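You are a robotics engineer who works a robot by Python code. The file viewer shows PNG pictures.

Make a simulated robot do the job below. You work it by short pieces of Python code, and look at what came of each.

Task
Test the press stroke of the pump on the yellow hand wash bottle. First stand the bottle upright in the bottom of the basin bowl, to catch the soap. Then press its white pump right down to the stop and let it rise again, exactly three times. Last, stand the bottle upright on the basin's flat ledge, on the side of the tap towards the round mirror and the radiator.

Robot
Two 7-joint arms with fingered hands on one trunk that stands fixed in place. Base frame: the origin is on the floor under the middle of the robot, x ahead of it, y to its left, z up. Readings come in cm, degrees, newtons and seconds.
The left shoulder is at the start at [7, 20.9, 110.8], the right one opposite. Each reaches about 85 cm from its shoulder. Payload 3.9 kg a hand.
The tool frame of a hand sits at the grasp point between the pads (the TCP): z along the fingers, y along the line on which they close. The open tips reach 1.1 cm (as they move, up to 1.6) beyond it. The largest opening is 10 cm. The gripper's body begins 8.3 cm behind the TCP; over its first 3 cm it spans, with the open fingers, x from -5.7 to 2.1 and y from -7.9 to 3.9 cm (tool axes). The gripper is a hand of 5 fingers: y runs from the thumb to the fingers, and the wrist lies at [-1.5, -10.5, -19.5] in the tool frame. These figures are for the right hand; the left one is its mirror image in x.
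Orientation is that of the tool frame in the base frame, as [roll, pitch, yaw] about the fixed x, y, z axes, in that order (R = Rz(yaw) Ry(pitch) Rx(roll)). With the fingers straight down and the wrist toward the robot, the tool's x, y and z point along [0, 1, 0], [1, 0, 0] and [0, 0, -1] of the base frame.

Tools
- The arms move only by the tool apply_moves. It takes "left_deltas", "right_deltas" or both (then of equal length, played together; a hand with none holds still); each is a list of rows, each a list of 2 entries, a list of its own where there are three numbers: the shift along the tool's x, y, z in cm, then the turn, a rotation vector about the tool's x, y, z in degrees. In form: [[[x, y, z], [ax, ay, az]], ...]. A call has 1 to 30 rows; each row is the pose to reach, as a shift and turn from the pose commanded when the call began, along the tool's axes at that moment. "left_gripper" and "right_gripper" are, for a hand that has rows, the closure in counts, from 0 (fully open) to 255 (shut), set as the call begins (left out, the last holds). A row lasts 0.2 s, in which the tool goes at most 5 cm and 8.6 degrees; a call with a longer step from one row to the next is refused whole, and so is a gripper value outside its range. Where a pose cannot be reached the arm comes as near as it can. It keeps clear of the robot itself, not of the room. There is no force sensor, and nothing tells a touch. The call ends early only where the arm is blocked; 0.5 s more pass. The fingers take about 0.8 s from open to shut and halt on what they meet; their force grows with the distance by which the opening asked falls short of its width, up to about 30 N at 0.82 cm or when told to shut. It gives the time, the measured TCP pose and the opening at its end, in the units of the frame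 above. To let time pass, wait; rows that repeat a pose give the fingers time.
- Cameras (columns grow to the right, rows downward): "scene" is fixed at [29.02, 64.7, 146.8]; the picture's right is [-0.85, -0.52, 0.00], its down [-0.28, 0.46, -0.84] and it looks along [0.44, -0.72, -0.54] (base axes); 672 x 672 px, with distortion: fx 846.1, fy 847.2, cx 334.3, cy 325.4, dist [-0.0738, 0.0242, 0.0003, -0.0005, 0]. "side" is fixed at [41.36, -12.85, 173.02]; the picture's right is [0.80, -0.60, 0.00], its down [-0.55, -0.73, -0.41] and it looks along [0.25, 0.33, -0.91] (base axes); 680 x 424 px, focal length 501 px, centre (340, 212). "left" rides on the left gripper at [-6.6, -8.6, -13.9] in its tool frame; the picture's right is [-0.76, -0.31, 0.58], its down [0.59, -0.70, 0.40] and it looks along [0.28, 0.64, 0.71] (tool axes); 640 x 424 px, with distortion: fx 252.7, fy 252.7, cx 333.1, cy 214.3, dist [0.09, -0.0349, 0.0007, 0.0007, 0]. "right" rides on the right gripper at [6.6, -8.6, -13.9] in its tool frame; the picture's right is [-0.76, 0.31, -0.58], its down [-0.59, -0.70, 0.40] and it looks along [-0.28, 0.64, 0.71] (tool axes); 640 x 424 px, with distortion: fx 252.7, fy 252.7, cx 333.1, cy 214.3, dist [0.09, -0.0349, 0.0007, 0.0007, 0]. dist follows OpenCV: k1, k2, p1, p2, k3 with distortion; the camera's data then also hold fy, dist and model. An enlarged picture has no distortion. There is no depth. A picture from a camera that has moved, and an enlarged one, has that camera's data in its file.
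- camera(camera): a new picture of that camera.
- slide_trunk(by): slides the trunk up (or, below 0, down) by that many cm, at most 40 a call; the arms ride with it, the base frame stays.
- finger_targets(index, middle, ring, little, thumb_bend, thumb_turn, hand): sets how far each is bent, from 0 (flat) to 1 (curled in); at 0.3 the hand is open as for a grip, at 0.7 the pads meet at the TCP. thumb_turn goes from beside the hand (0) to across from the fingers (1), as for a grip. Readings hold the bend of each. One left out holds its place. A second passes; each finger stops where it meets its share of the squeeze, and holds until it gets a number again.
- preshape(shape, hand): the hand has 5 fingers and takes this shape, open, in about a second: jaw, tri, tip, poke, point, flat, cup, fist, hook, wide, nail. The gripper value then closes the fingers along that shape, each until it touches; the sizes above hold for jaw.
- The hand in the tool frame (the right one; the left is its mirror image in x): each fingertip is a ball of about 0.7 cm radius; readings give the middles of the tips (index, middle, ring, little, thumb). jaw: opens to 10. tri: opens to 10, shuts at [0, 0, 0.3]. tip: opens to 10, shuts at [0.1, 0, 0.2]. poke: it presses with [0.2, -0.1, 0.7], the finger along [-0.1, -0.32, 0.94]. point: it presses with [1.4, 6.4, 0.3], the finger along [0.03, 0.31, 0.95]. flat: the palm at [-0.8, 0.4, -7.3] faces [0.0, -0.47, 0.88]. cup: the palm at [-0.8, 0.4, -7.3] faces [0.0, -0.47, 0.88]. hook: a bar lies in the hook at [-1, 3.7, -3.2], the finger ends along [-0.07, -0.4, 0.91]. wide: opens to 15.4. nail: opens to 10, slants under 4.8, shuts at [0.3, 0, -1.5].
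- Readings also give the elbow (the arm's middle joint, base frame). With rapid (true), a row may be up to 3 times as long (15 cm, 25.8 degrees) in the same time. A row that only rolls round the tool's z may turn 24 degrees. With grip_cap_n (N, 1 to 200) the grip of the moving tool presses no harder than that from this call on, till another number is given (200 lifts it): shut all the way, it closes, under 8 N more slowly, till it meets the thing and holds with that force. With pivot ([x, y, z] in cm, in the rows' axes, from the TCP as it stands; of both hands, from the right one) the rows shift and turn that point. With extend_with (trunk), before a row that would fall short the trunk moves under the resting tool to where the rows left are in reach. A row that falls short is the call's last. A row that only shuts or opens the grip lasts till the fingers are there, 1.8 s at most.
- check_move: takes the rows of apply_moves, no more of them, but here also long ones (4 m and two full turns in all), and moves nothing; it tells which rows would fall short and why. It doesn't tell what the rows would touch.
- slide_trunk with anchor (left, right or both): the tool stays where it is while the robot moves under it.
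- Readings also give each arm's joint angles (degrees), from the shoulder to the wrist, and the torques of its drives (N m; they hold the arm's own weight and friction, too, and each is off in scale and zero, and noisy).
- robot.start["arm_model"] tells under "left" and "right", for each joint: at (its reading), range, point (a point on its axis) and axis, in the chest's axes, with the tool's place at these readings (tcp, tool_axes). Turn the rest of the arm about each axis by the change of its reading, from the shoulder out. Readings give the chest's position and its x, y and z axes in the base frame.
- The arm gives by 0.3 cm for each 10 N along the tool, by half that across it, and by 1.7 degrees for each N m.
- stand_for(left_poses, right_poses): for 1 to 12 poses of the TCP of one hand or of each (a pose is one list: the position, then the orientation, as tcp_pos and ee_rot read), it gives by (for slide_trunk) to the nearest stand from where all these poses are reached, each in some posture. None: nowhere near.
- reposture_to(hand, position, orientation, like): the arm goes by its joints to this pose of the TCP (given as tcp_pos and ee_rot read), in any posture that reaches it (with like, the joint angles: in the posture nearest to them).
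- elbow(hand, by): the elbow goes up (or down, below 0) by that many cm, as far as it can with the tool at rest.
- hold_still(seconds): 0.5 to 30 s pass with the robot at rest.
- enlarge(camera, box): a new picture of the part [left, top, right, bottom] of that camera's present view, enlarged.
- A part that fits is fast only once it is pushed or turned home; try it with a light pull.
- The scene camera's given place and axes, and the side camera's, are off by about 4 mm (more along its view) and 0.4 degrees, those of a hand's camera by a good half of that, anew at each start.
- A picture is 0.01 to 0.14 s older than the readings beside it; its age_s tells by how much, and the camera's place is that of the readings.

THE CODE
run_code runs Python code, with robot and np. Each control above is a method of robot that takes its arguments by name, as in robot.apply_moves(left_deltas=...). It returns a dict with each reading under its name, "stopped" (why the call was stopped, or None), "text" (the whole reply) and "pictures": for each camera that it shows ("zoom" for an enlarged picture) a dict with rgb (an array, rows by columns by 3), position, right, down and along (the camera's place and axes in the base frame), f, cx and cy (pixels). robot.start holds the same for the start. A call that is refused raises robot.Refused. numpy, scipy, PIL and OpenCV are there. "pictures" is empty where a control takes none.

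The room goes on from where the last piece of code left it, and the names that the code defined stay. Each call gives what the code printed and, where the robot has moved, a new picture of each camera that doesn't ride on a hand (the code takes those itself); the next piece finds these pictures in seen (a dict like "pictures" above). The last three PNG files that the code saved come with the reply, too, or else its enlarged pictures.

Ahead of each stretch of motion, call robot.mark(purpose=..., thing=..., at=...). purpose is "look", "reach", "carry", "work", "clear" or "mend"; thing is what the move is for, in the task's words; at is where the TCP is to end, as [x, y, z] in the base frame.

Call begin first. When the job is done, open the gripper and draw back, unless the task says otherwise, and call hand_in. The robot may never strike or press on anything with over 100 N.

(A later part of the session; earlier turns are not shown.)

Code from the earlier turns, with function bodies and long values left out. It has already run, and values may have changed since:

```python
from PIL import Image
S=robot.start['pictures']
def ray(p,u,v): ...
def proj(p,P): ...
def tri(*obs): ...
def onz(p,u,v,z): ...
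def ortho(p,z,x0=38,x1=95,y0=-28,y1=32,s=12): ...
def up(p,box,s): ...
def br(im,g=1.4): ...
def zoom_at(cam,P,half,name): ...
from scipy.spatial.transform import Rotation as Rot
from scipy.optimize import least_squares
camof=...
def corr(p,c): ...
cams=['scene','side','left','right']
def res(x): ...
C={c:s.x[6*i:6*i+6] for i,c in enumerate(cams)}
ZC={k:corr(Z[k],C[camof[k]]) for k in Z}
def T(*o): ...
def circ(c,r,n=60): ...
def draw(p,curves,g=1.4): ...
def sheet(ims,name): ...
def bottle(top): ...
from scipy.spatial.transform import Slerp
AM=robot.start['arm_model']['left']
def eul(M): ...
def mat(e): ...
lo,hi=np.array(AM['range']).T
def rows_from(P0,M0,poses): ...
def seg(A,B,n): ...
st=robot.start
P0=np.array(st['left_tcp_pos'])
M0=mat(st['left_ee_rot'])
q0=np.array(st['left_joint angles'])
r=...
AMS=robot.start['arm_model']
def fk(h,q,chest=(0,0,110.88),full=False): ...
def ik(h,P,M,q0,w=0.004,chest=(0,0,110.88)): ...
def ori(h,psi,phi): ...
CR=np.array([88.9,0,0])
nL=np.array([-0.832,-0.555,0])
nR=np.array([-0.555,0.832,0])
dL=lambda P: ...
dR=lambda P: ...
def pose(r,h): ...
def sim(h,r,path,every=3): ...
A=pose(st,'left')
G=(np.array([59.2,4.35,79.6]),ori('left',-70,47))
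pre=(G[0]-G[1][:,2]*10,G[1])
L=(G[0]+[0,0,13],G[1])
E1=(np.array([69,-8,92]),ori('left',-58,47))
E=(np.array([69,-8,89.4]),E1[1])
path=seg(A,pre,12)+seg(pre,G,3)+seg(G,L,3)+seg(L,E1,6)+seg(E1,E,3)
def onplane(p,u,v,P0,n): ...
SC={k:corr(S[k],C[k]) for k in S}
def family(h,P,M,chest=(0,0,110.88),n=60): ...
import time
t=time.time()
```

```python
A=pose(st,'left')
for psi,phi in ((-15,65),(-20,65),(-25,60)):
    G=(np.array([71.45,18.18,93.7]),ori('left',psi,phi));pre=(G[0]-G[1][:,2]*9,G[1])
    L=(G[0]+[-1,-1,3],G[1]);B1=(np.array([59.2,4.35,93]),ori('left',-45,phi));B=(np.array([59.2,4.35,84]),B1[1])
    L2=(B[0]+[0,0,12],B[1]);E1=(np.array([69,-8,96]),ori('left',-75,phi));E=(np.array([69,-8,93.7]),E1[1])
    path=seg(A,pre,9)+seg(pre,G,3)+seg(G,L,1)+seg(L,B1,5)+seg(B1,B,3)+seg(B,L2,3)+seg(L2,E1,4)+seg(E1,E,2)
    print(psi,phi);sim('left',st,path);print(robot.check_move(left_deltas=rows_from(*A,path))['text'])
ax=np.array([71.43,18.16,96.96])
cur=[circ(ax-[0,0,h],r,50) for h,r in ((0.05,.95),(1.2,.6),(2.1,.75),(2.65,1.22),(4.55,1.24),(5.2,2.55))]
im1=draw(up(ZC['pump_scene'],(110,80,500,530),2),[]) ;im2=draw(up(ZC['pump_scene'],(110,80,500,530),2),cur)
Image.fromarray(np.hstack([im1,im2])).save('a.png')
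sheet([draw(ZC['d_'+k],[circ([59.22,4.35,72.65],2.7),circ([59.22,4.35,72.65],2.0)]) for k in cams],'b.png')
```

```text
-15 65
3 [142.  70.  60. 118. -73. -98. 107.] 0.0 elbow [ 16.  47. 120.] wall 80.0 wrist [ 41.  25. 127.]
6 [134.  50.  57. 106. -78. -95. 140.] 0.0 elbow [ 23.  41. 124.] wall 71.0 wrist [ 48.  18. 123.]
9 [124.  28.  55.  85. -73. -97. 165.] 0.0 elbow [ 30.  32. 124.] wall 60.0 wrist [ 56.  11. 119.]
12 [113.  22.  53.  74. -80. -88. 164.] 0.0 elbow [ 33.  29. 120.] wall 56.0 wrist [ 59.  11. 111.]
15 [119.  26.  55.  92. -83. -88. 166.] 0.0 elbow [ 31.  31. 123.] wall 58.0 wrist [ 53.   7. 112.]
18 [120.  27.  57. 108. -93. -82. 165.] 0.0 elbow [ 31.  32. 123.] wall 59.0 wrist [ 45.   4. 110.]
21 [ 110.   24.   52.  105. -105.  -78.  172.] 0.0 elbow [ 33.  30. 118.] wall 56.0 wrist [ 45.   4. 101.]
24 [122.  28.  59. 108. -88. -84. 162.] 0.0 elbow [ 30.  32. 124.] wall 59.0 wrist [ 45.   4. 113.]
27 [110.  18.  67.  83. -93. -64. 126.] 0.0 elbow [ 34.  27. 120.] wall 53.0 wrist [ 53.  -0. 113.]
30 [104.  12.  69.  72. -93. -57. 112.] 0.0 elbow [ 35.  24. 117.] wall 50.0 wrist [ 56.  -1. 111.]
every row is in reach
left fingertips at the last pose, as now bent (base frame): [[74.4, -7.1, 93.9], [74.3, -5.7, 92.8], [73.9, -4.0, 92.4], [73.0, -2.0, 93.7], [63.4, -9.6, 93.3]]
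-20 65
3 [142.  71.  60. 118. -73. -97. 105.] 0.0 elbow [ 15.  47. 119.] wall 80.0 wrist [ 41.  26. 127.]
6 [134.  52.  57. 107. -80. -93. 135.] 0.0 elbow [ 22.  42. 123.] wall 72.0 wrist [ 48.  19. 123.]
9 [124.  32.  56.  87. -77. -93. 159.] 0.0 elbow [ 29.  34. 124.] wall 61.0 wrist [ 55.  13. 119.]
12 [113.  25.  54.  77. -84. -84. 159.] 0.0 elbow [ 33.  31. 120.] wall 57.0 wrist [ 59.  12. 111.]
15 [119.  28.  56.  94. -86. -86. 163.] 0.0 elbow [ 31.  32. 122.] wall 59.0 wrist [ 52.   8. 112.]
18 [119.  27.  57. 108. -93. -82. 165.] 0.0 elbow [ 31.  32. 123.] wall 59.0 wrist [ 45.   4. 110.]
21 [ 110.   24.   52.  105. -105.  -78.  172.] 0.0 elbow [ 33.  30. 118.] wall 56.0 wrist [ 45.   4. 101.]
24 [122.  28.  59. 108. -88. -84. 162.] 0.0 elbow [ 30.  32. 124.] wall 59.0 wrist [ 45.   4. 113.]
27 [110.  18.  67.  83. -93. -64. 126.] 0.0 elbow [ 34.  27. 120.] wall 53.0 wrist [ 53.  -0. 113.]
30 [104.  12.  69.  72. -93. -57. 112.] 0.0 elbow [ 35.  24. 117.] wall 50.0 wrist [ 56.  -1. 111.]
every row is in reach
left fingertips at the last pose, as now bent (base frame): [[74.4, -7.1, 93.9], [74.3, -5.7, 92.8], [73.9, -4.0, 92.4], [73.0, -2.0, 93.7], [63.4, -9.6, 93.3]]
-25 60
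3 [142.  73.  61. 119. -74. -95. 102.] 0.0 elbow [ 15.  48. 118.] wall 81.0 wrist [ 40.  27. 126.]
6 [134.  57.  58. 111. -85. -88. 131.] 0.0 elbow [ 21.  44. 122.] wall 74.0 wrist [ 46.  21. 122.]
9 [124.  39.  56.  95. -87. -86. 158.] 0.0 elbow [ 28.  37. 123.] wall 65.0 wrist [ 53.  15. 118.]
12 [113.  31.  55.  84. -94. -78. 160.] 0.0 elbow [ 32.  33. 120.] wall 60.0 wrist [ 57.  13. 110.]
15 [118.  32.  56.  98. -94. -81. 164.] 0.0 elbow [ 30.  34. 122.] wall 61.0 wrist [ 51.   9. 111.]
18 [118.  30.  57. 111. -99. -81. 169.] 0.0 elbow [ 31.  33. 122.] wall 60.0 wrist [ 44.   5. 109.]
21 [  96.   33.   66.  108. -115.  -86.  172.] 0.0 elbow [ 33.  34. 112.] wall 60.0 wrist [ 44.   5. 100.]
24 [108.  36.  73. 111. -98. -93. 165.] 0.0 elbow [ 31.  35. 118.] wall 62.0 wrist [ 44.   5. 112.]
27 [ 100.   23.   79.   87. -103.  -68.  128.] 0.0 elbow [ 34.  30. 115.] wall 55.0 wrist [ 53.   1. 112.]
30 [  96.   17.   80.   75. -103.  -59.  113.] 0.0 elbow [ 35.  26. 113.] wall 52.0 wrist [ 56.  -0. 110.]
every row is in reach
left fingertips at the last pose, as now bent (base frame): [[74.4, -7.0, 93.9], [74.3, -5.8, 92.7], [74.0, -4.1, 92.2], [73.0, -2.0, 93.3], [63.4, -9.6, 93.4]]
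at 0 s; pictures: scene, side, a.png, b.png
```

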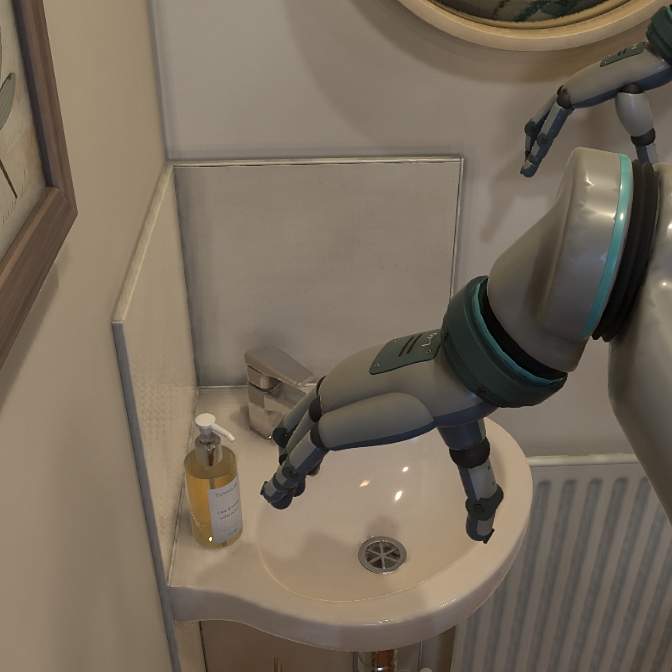

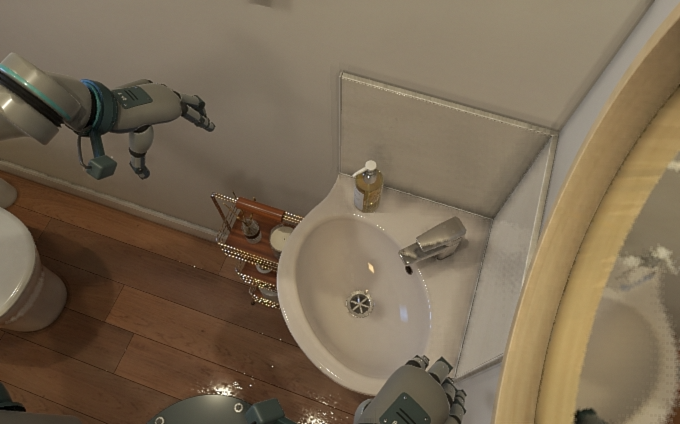

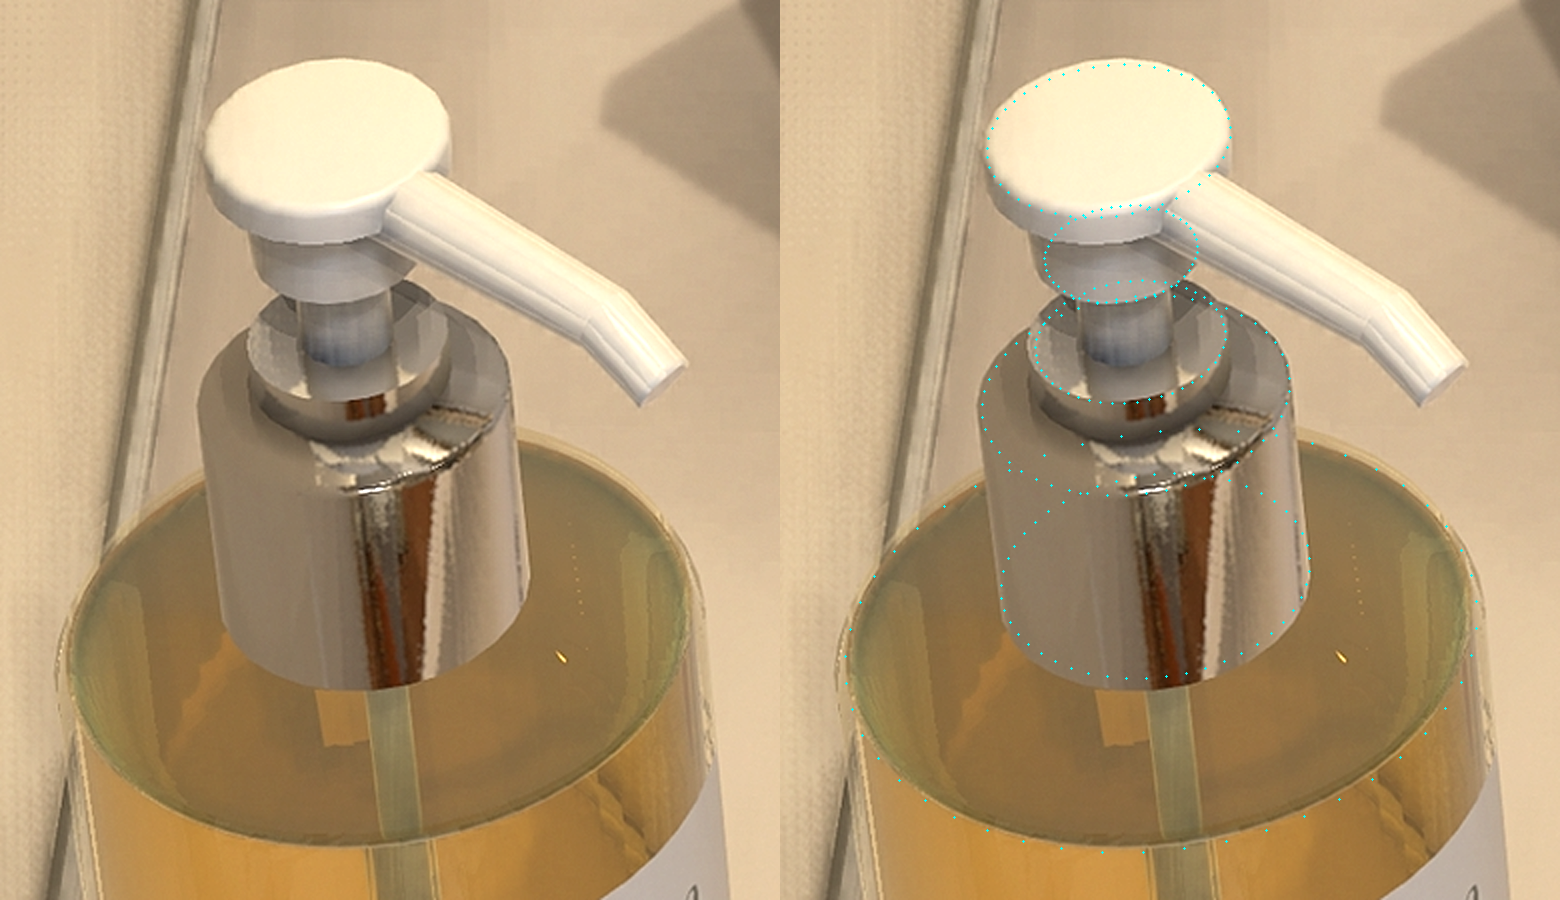

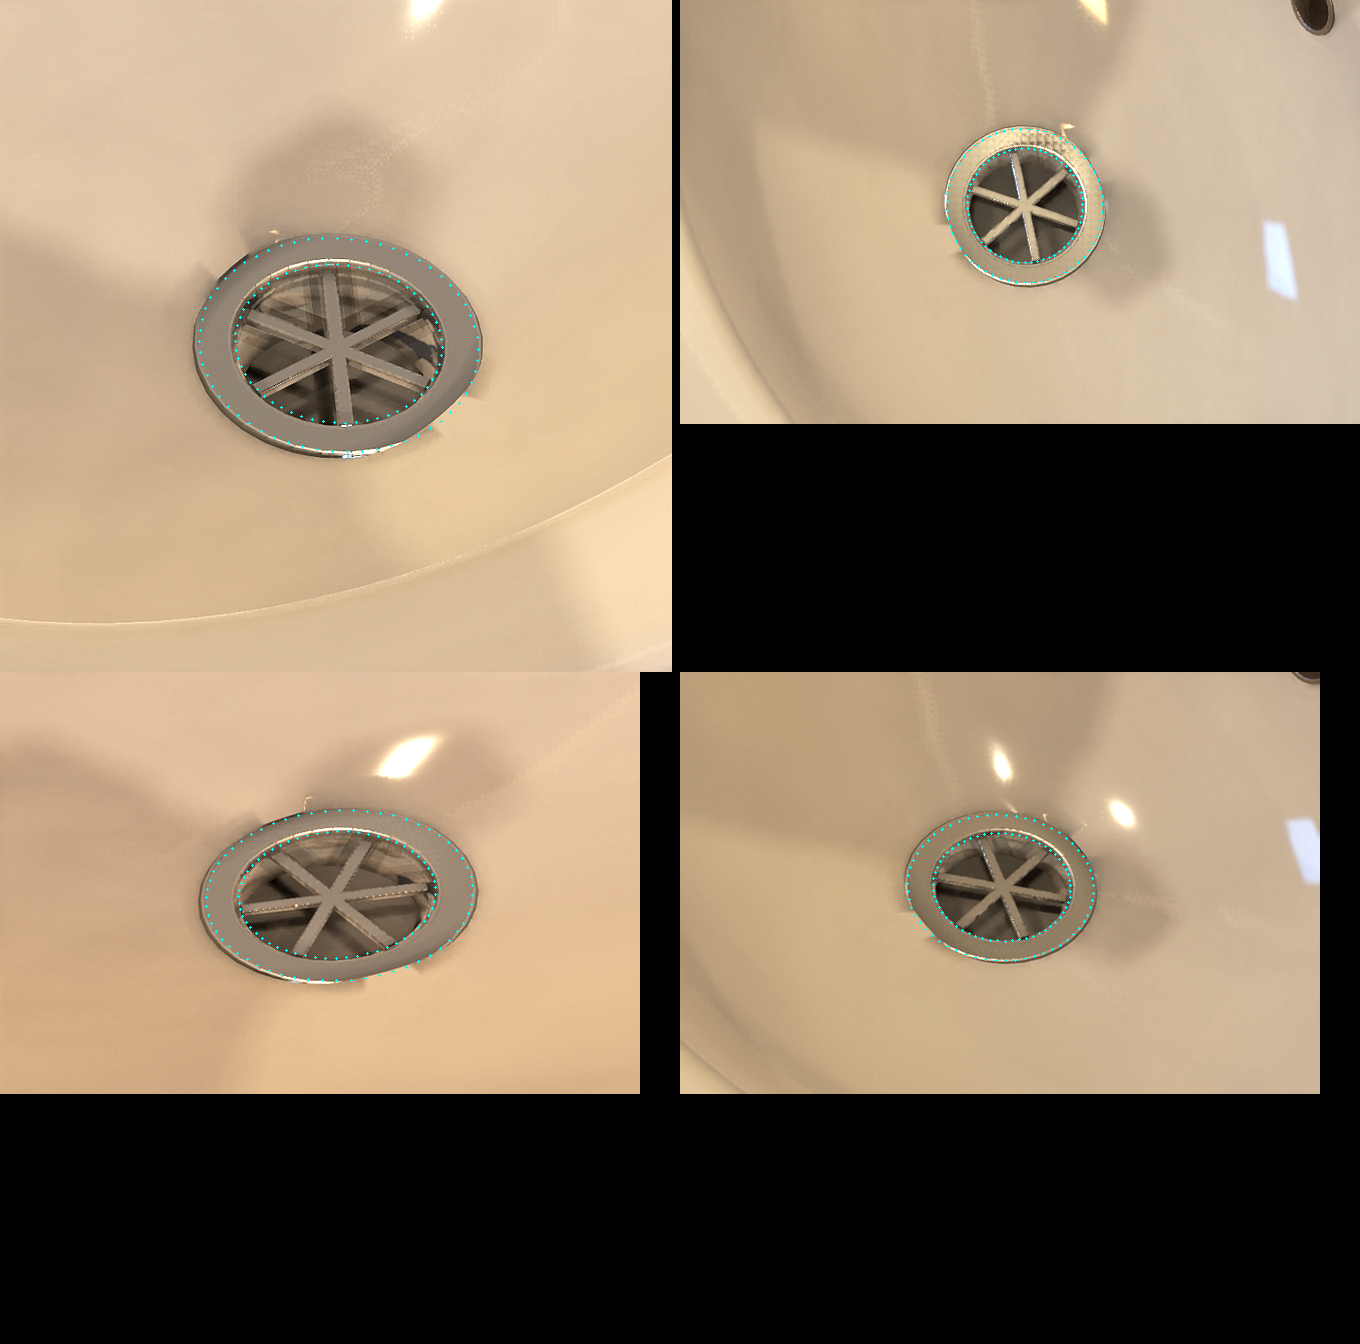

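```python
cmd=pose(st,'left');last=st
def spline(keys,vmax=3.5,wmax=7.0,ease=True):
    # smooth path through key poses, eased at both ends
    from scipy.interpolate import PchipInterpolator
    Ps=np.array([k[0] for k in keys],float);Rs=Rot.from_matrix([k[1] for k in keys])
    d=[max(np.linalg.norm(Ps[i+1]-Ps[i])/vmax,np.degrees((Rs[i].inv()*Rs[i+1]).magnitude())/wmax,1e-3) for i in range(len(keys)-1)]
    s=np.concatenate([[0],np.cumsum(d)]);f=PchipInterpolator(s,Ps) if len(keys)>2 else (lambda t:Ps[0]+(Ps[1]-Ps[0])*t/s[-1]);sl=Slerp(s,Rs)
    n=int(np.ceil(s[-1]))+(2 if ease else 0)
    w=np.ones(n)
    if ease and n>=4:w[0]=w[-1]=0.35;w[1]=w[-2]=0.75
    t=np.minimum(np.cumsum(w)/w.sum()*s[-1],s[-1])
    return [(np.array(f(x)),sl(x).as_matrix()) for x in t]
def go(path,**kw):
    global cmd,last
    r=robot.apply_moves(left_deltas=rows_from(*cmd,path),**kw)
    cmd=(np.array(path[-1][0]),path[-1][1]);last=r
    P,M=pose(r,'left')
    print('stopped',r['stopped'],'t',r['time'],'tcp',P,'err',(P-cmd[0]).round(2),Rot.from_matrix(M@cmd[1].T).as_rotvec(degrees=True).round(2),'width',r['left_width'])
    print(' tips',r['left_fingertips'],'bend',r['left_bend']);print(' q',r['left_joint angles'],'tau',r['left_joint torques'],'elbow',r['left_elbow'],'chest',r['chest position'])
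    return r
MG=ori('left',-15,68)
G=(np.array([71.45,18.18,94.1]),MG);pre=(G[0]-MG[:,2]*7.5,MG)
path=spline([cmd,pre],vmax=3.5,wmax=7.0)
print(len(path),pre[0]);ck=robot.check_move(left_deltas=rows_from(*cmd,path+[G]));print(ck['text'])
if 'every row is in reach' in ck['text']:
    robot.mark(purpose="reach",thing="yellow hand wash bottle",at=G[0].tolist())
    r=go(path,left_gripper=150);print(r['text'])
    pl=robot.camera(camera='left')['pictures']['left'];pr=robot.camera(camera='right')['pictures']['right']
    Image.fromarray(br(np.vstack([pl['rgb'],pr['rgb']]))).resize((960,1272),Image.LANCZOS).save('hands.png')
```

```text
13 [ 68.73618363  18.90716491 101.05387891]
every row is in reach
left fingertips at the last pose, as now bent (base frame): [[73.4, 23.4, 94.3], [72.1, 23.9, 93.3], [70.4, 24.5, 93.0], [68.2, 24.7, 94.4], [70.0, 12.6, 93.8]]
stopped None t 3.2 tcp [ 68.83  18.87 101.09] err [ 0.09 -0.04  0.04] [ 0.12  0.07 -0.16] width 4.01
 tips [[-0.65, 2.76, 0.4], [1.14, 2.88, 0.37], [2.65, 2.81, 0.11], [4.36, 3.02, -1.16], [0.05, -2.89, 0.24]] bend [0.54, 0.54, 0.53, 0.53, 0.54, 1.0]
 q [122.7, 24.6, 53.8, 78.5, -70.1, -96.3, 160.6] tau [17.71, -0.11, 7.4, -3.91, -0.77, -0.37, -0.11] elbow [30.66, 30.59, 124.05] chest [-0.03, -0.01, 110.91]
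time: 3.2
left_tcp_pos: [68.83, 18.87, 101.09]
left_ee_rot: [179.9, 21.9, 164.8]
left_width: 4.01
left_shape: jaw
left_bend: [0.54, 0.54, 0.53, 0.53, 0.54, 1.0]
left_fingertips: [[-0.65, 2.76, 0.4], [1.14, 2.88, 0.37], [2.65, 2.81, 0.11], [4.36, 3.02, -1.16], [0.05, -2.89, 0.24]]
left_joint angles: [122.7, 24.6, 53.8, 78.5, -70.1, -96.3, 160.6]
left_joint torques: [17.71, -0.11, 7.4, -3.91, -0.77, -0.37, -0.11]
left_elbow: [30.66, 30.59, 124.05]
right_tcp_pos: [47.71, -13.72, 115.14]
right_ee_rot: [-180.0, 0.0, 97.2]
right_width: 10.0
right_shape: jaw
right_bend: [0.3, 0.3, 0.3, 0.3, 0.3, 0.98]
right_fingertips: [[0.62, 5.5, 0.0], [-1.09, 5.66, 0.4], [-2.78, 5.72, 0.04], [-4.31, 5.28, -2.14], [-0.02, -5.74, 0.26]]
right_joint angles: [169.6, 45.0, 42.4, 115.1, -44.4, -74.2, 66.8]
right_joint torques: [9.06, -3.14, 5.04, -6.13, -0.44, 0.41, 0.09]
right_elbow: [13.28, -39.46, 132.07]
left joints allow a turn about the tool's z of: [90.0, -40.0]
trunk travel left (down, up): [-75.0, 9.0]
chest position: [-0.03, -0.01, 110.91]
chest axes: [[1.0, 0.0, 0.0001], [0.0, 1.0, -0.0001], [-0.0001, 0.0001, 1.0]]
at 3 s; pictures: scene, side, hands.png
```

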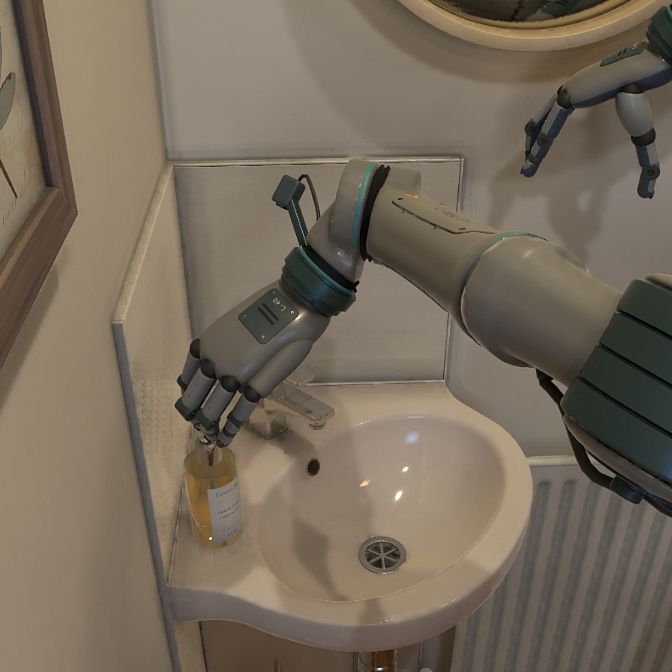

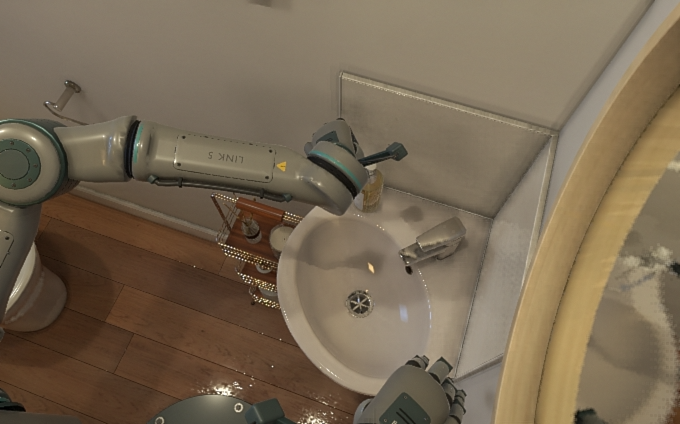

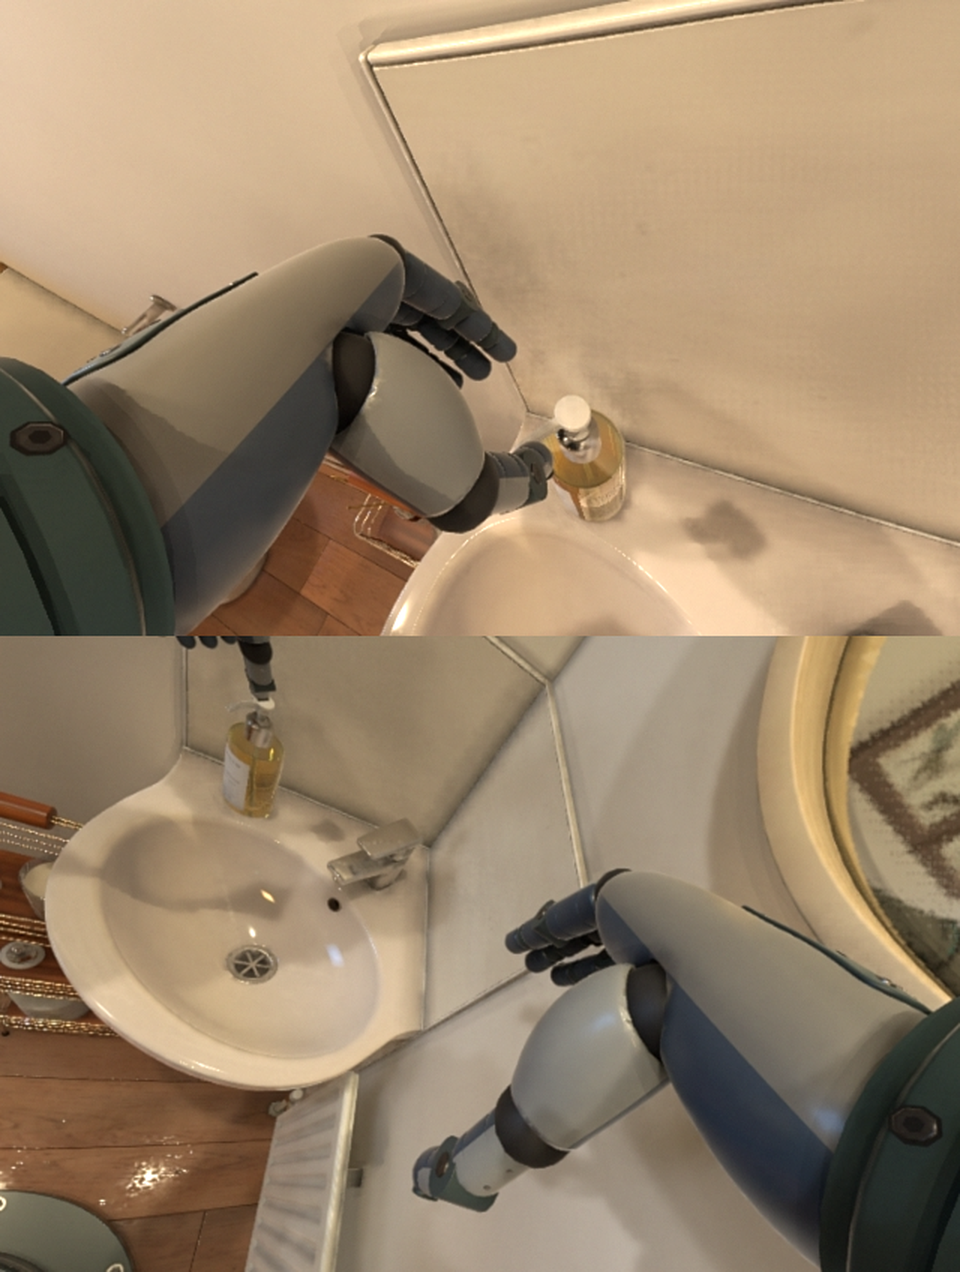

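```python
def zc(cam,P,half,name):
    z=zoom_at(cam,P,half,name);camof[name]=cam;ZC[name]=corr(z,C[cam]);return ZC[name]
def tipsW(r):
    P,M=pose(r,'left');return np.array(r['left_fingertips'])@M.T+P
def ball(p,c,r=0.7):
    d=c-p['position'];d/=np.linalg.norm(d);a=np.cross(d,[0,0,1.]);a/=np.linalg.norm(a);b=np.cross(d,a)
    t=np.linspace(0,2*np.pi,24)[:,None];return c+r*(np.cos(t)*a+np.sin(t)*b)
def bottle(top):
    top=np.array(top,float)
    return [circ(top-[0,0,h],r,40) for h,r in ((0.05,.96),(2.65,1.22),(4.65,1.24),(5.2,2.55),(14.6,2.55))]
tw=tipsW(last);print(tw.round(2))
ims=[]
for cam,P,h in (('left',[70.5,18.2,98],75),('scene',[69.5,20,102],90),('right',[70,18,96],45)):
    z=zc(cam,P,h,'pre_'+cam);ims.append(draw(z,bottle(ax)+[ball(z,c) for c in tw],1.2))
z=zc('left',ax,36,'pre_left2');ims.append(draw(z,bottle(ax),1.1))
sheet(ims,'a.png')
```

```text
[[ 70.28  21.34 100.97]
 [ 68.7   21.89 100.33]
 [ 67.23  22.22 100.  ]
 [ 65.3   22.96 100.54]
 [ 68.12  16.07 100.84]]
at 3 s; pictures: a.png
```

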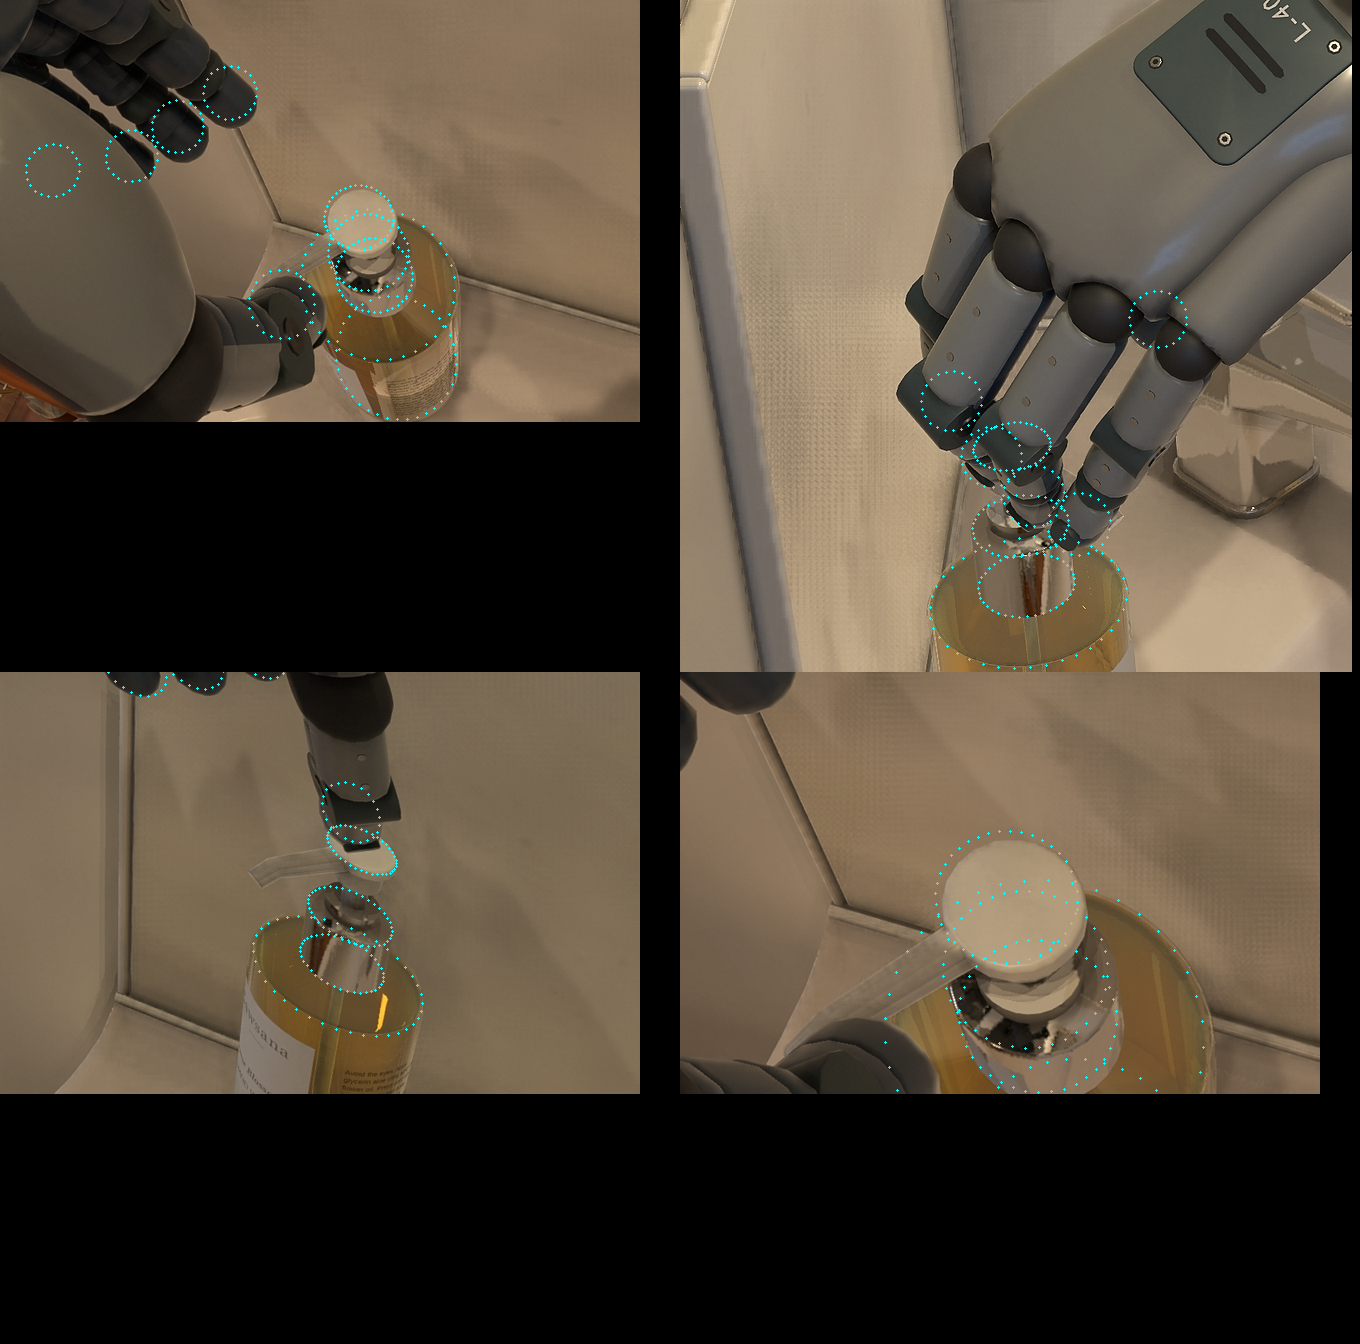

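```python
P,M=pose(last,'left')
for nm,uv,x in (('idx PIP',(906-680,298),-0.9),('mid PIP',(897-680,400),1.0),('idx MCP',(953-680,185),-1.0)):
    for dx in (0,-0.8):
        Q=onplane(ZC['pre_scene'],*uv,P+M[:,0]*(x+dx),M[:,0]);print(nm,Q,(M.T@(Q-P)).round(1),'wall now',dL(Q).round(2),'at grasp',dL(Q+M[:,2]*7.5).round(2))
PL=corr(pl,C['left'])
print('splash top-left corner',tri((SC['scene'],122,322),(PL,371/1.5,63/1.5),(SC['side'],343,74)))
Q=tri((SC['scene'],122,322),(PL,371/1.5,63/1.5),(SC['side'],343,74))[0];print(dL(Q))
print('bead',dL([70.9,26.53,82.5]))
print(tri((ZC['pre_left2'],1012-680,903-672),(ZC['pump_scene'],273.5,147),(ZC['b_right'],709/2,114/2),(ZC['b_side'],345,106)))
```

```text
idx PIP [ 69.1  23.6 105.8] [-0.8  4.6 -4.7] wall now 3.38 at grasp 1.53
idx PIP [ 70.2  22.5 104.7] [-1.7  3.9 -3.2] wall now 3.07 at grasp 1.22
mid PIP [ 68.   25.4 104.6] [ 1.   6.1 -4.2] wall now 3.29 at grasp 1.44
mid PIP [ 69.1  24.3 103.5] [ 0.2  5.3 -2.7] wall now 2.99 at grasp 1.14
idx MCP [ 67.8  23.1 109.1] [-1.   3.8 -8.2] wall now 4.73 at grasp 2.89
idx MCP [ 68.8  22.  108.1] [-1.8  3.  -6.8] wall now 4.51 at grasp 2.66
splash top-left corner (array([ 71.48,  26.55, 112.38]), [0.19, 0.17, 0.33])
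-0.24181000000000025
bead 0.2518499999999972
(array([71.44, 18.13, 96.94]), [0.12, 0.01, 0.04, 0.09])
at 3 s; pictures: none, as the robot has not moved
```

```python
G=(np.array([71.45,18.13,93.98])-[0.06,-0.03,0.03],MG)
r=go(spline([cmd,G],vmax=2.0))
tw=tipsW(last);print(tw.round(2))
def look(top,P=None,name='a.png',cs=(('left',60),('scene',70),('right',36),('side',36)),over=True):
    P=np.array(top)-[0,0,3] if P is None else P
    tw=tipsW(last);ims=[]
    for cam,h in cs:
        z=zc(cam,P,h,'now_'+cam);ims.append(draw(z,(bottle(top)+[ball(z,c) for c in tw]) if over else [],1.3))
    sheet(ims,name)
look(ax)
```

```text
stopped None t 5.1 tcp [71.28 18.21 93.78] err [-0.11  0.05 -0.17] [ 0.09 -0.02 -0.26] width 4.01
 tips [[-0.65, 2.76, 0.4], [1.14, 2.88, 0.37], [2.65, 2.81, 0.11], [4.36, 3.02, -1.16], [0.05, -2.89, 0.24]] bend [0.54, 0.54, 0.53, 0.53, 0.54, 1.0]
 q [113.9, 20.0, 51.6, 71.7, -75.9, -88.8, 160.5] tau [19.08, 0.09, 6.99, -3.9, -0.8, -0.44, -0.09] elbow [33.24, 28.62, 120.54] chest [0.04, 0.15, 110.94]
[[72.73 20.67 93.66]
 [71.15 21.23 93.01]
 [69.69 21.56 92.69]
 [67.76 22.3  93.23]
 [70.56 15.41 93.53]]
at 5 s; pictures: scene, side, a.png
```

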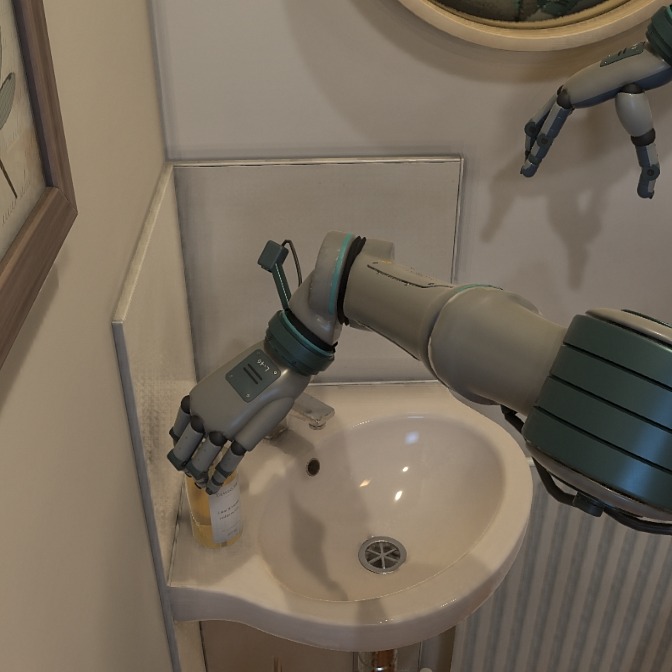

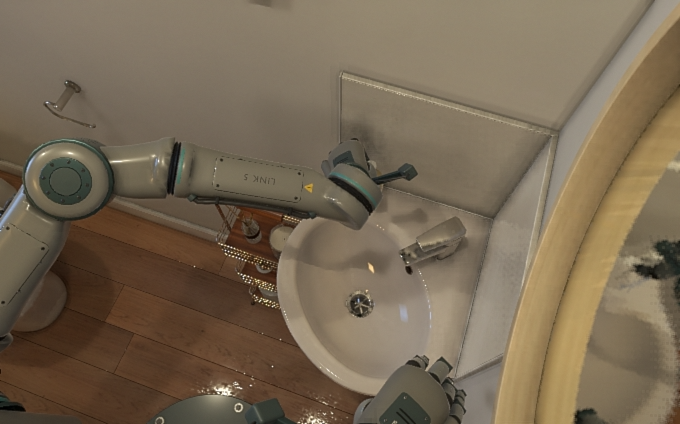

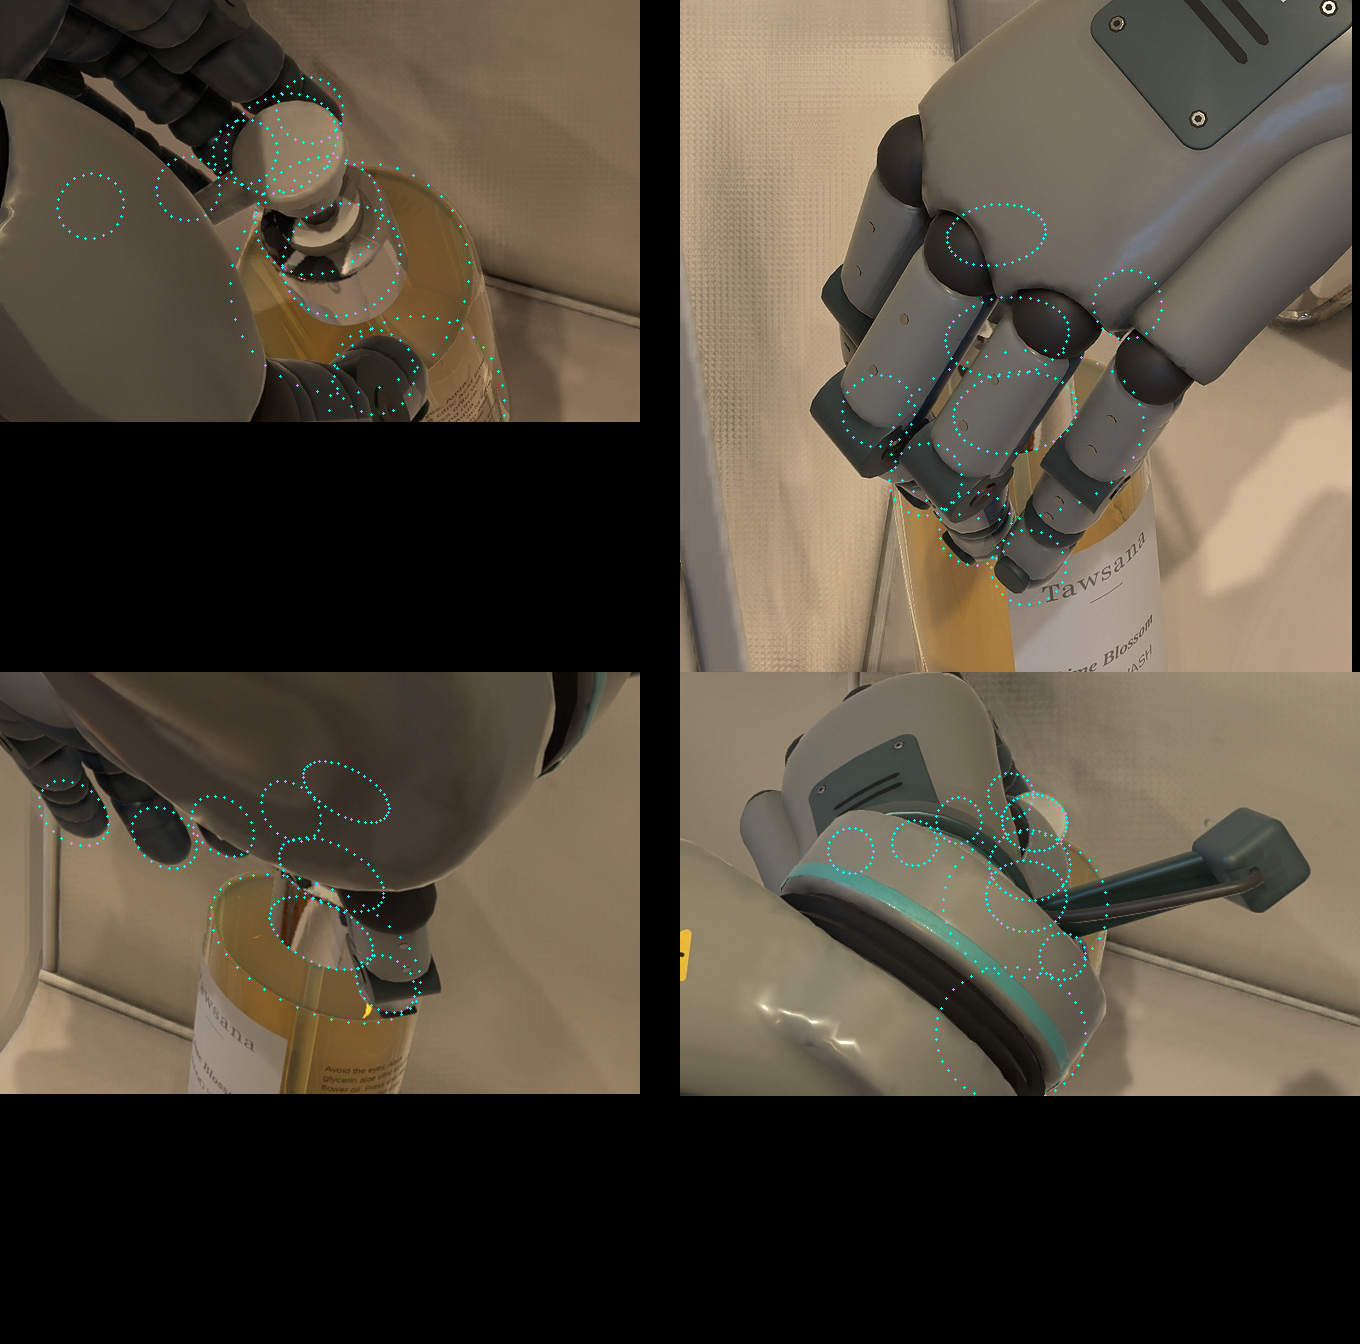

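```python
r=go([cmd],left_gripper=222,grip_cap_n=22)
tw=tipsW(last);print(tw.round(2))
look(ax,cs=(('left',70),('scene',100),('right',45),('side',36)))
```

```text
stopped None t 6.2 tcp [71.29 18.18 93.77] err [-0.1   0.02 -0.18] [ 0.12  0.07 -0.26] width 1.86
 tips [[-0.66, 1.75, 0.45], [1.06, 1.6, 0.44], [2.69, 1.09, 0.18], [4.24, 1.3, -1.06], [0.2, -1.8, 0.16]] bend [0.6, 0.63, 0.67, 0.66, 0.61, 1.0]
 q [113.9, 20.0, 51.6, 71.7, -75.9, -88.8, 160.5] tau [18.61, 0.13, 7.07, -4.21, -0.91, -0.38, -0.09] elbow [33.24, 28.3, 120.58] chest [0.05, 0.14, 110.93]
[[72.5  19.66 93.6 ]
 [70.92 19.94 92.97]
 [69.23 19.87 92.6 ]
 [67.46 20.57 93.17]
 [70.69 16.48 93.54]]
at 6 s; pictures: scene, side, a.png
```

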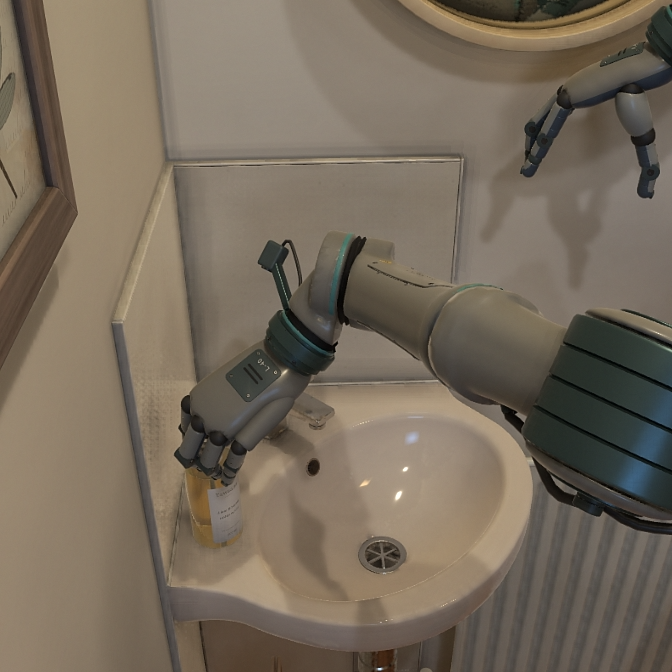

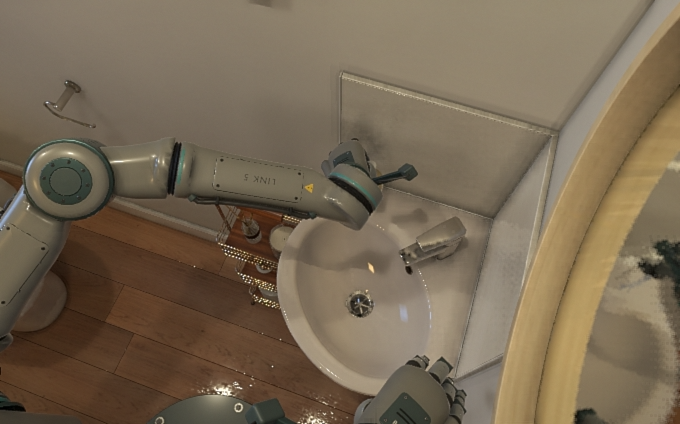

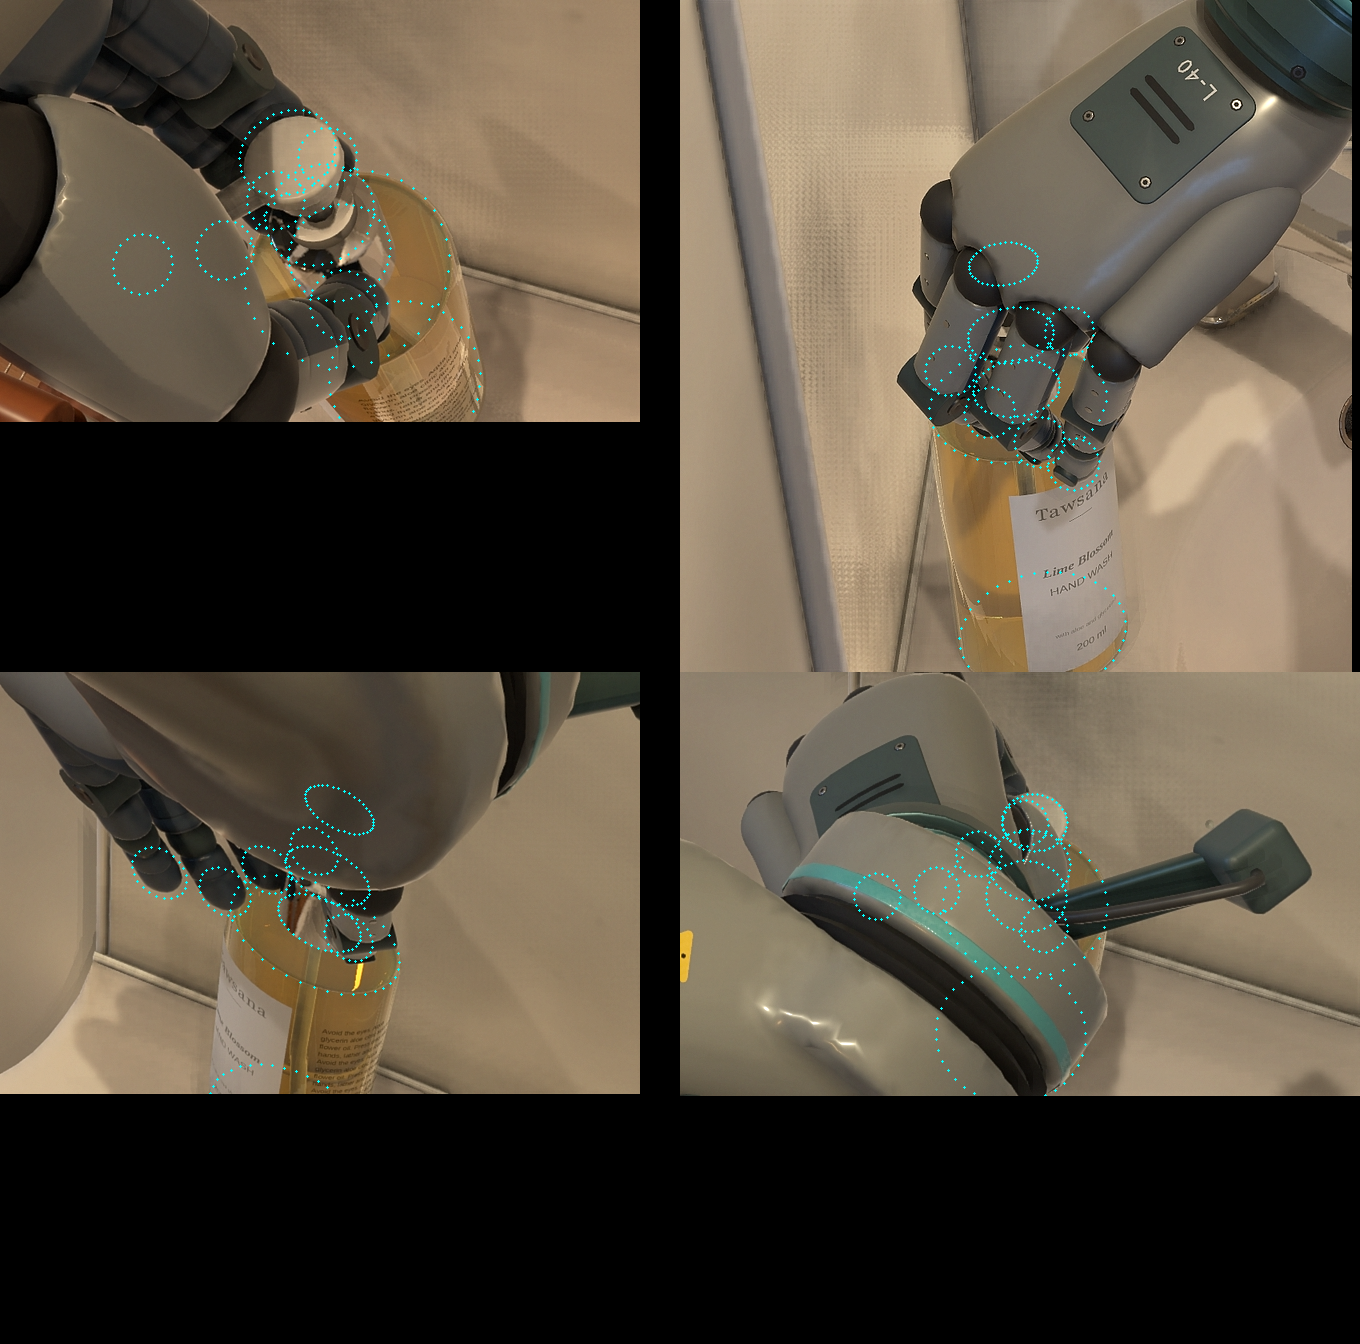

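```python
Pg,Mg=pose(last,'left');cmd_g=cmd
ref_left=dict(ZC['now_left'])
off_top=Mg.T@(np.array([71.44,18.15,96.95])-Pg);off_bot=Mg.T@(np.array([71.44,18.15,82.35])-Pg)
MB=ori('left',-55,68)
DR=np.array([59.22,4.35,72.65])
B=(DR-MB@off_bot,MB);print(B[0])
keys=[cmd,(cmd[0]+[-0.5,-0.35,2.0],MG),(np.array([65.5,12.2,96.3]),ori('left',-30,68)),(B[0]+[0.4,0.6,7.5],ori('left',-52,68)),(B[0]+[0,0,1.5],MB)]
path=spline(keys,vmax=1.8,wmax=4.5)
print(len(path));print(np.array([p[0] for p in path]).round(1))
ck=robot.check_move(left_deltas=rows_from(*cmd,path+[B]));print(ck['text'])
if 'every row is in reach' in ck['text']:
    robot.mark(purpose="carry",thing="yellow hand wash bottle to the bottom of the basin bowl",at=B[0].tolist())
    r=go(path)
    P,M=pose(r,'left');topn=P+M@off_top;print('top',topn,'bot',P+M@off_bot)
    look(topn,P=topn-[0,0,9],cs=(('left',110),('scene',100),('right',55),('side',50)))
```

```text
[59.12755062  4.49588906 84.06971845]
17
[[71.3 18.1 94.7]
 [70.9 17.9 95.9]
 [70.2 17.2 96.1]
 [69.  16.  96.2]
 [67.6 14.5 96.3]
 [66.2 13.  96.3]
 [65.  11.7 96.3]
 [63.8 10.3 95.9]
 [62.6  8.8 95.3]
 [61.4  7.4 94.4]
 [60.4  6.2 93.4]
 [59.7  5.4 92.3]
 [59.5  5.  91.1]
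 [59.3  4.7 89.6]
 [59.2  4.6 87.8]
 [59.1  4.5 86.3]
 [59.1  4.5 85.6]]
every row is in reach
left fingertips at the last pose, as now bent (base frame): [[61.0, 5.0, 83.9], [59.9, 6.2, 83.2], [58.6, 7.2, 82.9], [57.7, 8.9, 83.4], [57.6, 3.5, 83.8]]
stopped None t 10.1 tcp [59.15  4.47 85.46] err [ 0.02 -0.03 -0.11] [-0.03  0.21  0.43] width 1.6
 tips [[-0.59, 1.64, 0.4], [1.04, 1.5, 0.3], [2.69, 1.09, 0.18], [4.31, 1.16, -1.0], [0.05, -1.95, 0.32]] bend [0.61, 0.64, 0.67, 0.67, 0.62, 1.0]
 q [111.7, 27.7, 53.2, 106.7, -105.9, -71.6, 156.8] tau [17.29, 1.14, 9.44, -1.99, -0.9, -0.47, -0.05] elbow [32.43, 32.2, 119.05] chest [0.07, 0.13, 110.95]
top [59.25963583  4.36071633 88.63991149] bot [59.20185161  4.31958432 74.04008378]
at 11 s; pictures: scene, side, a.png
```

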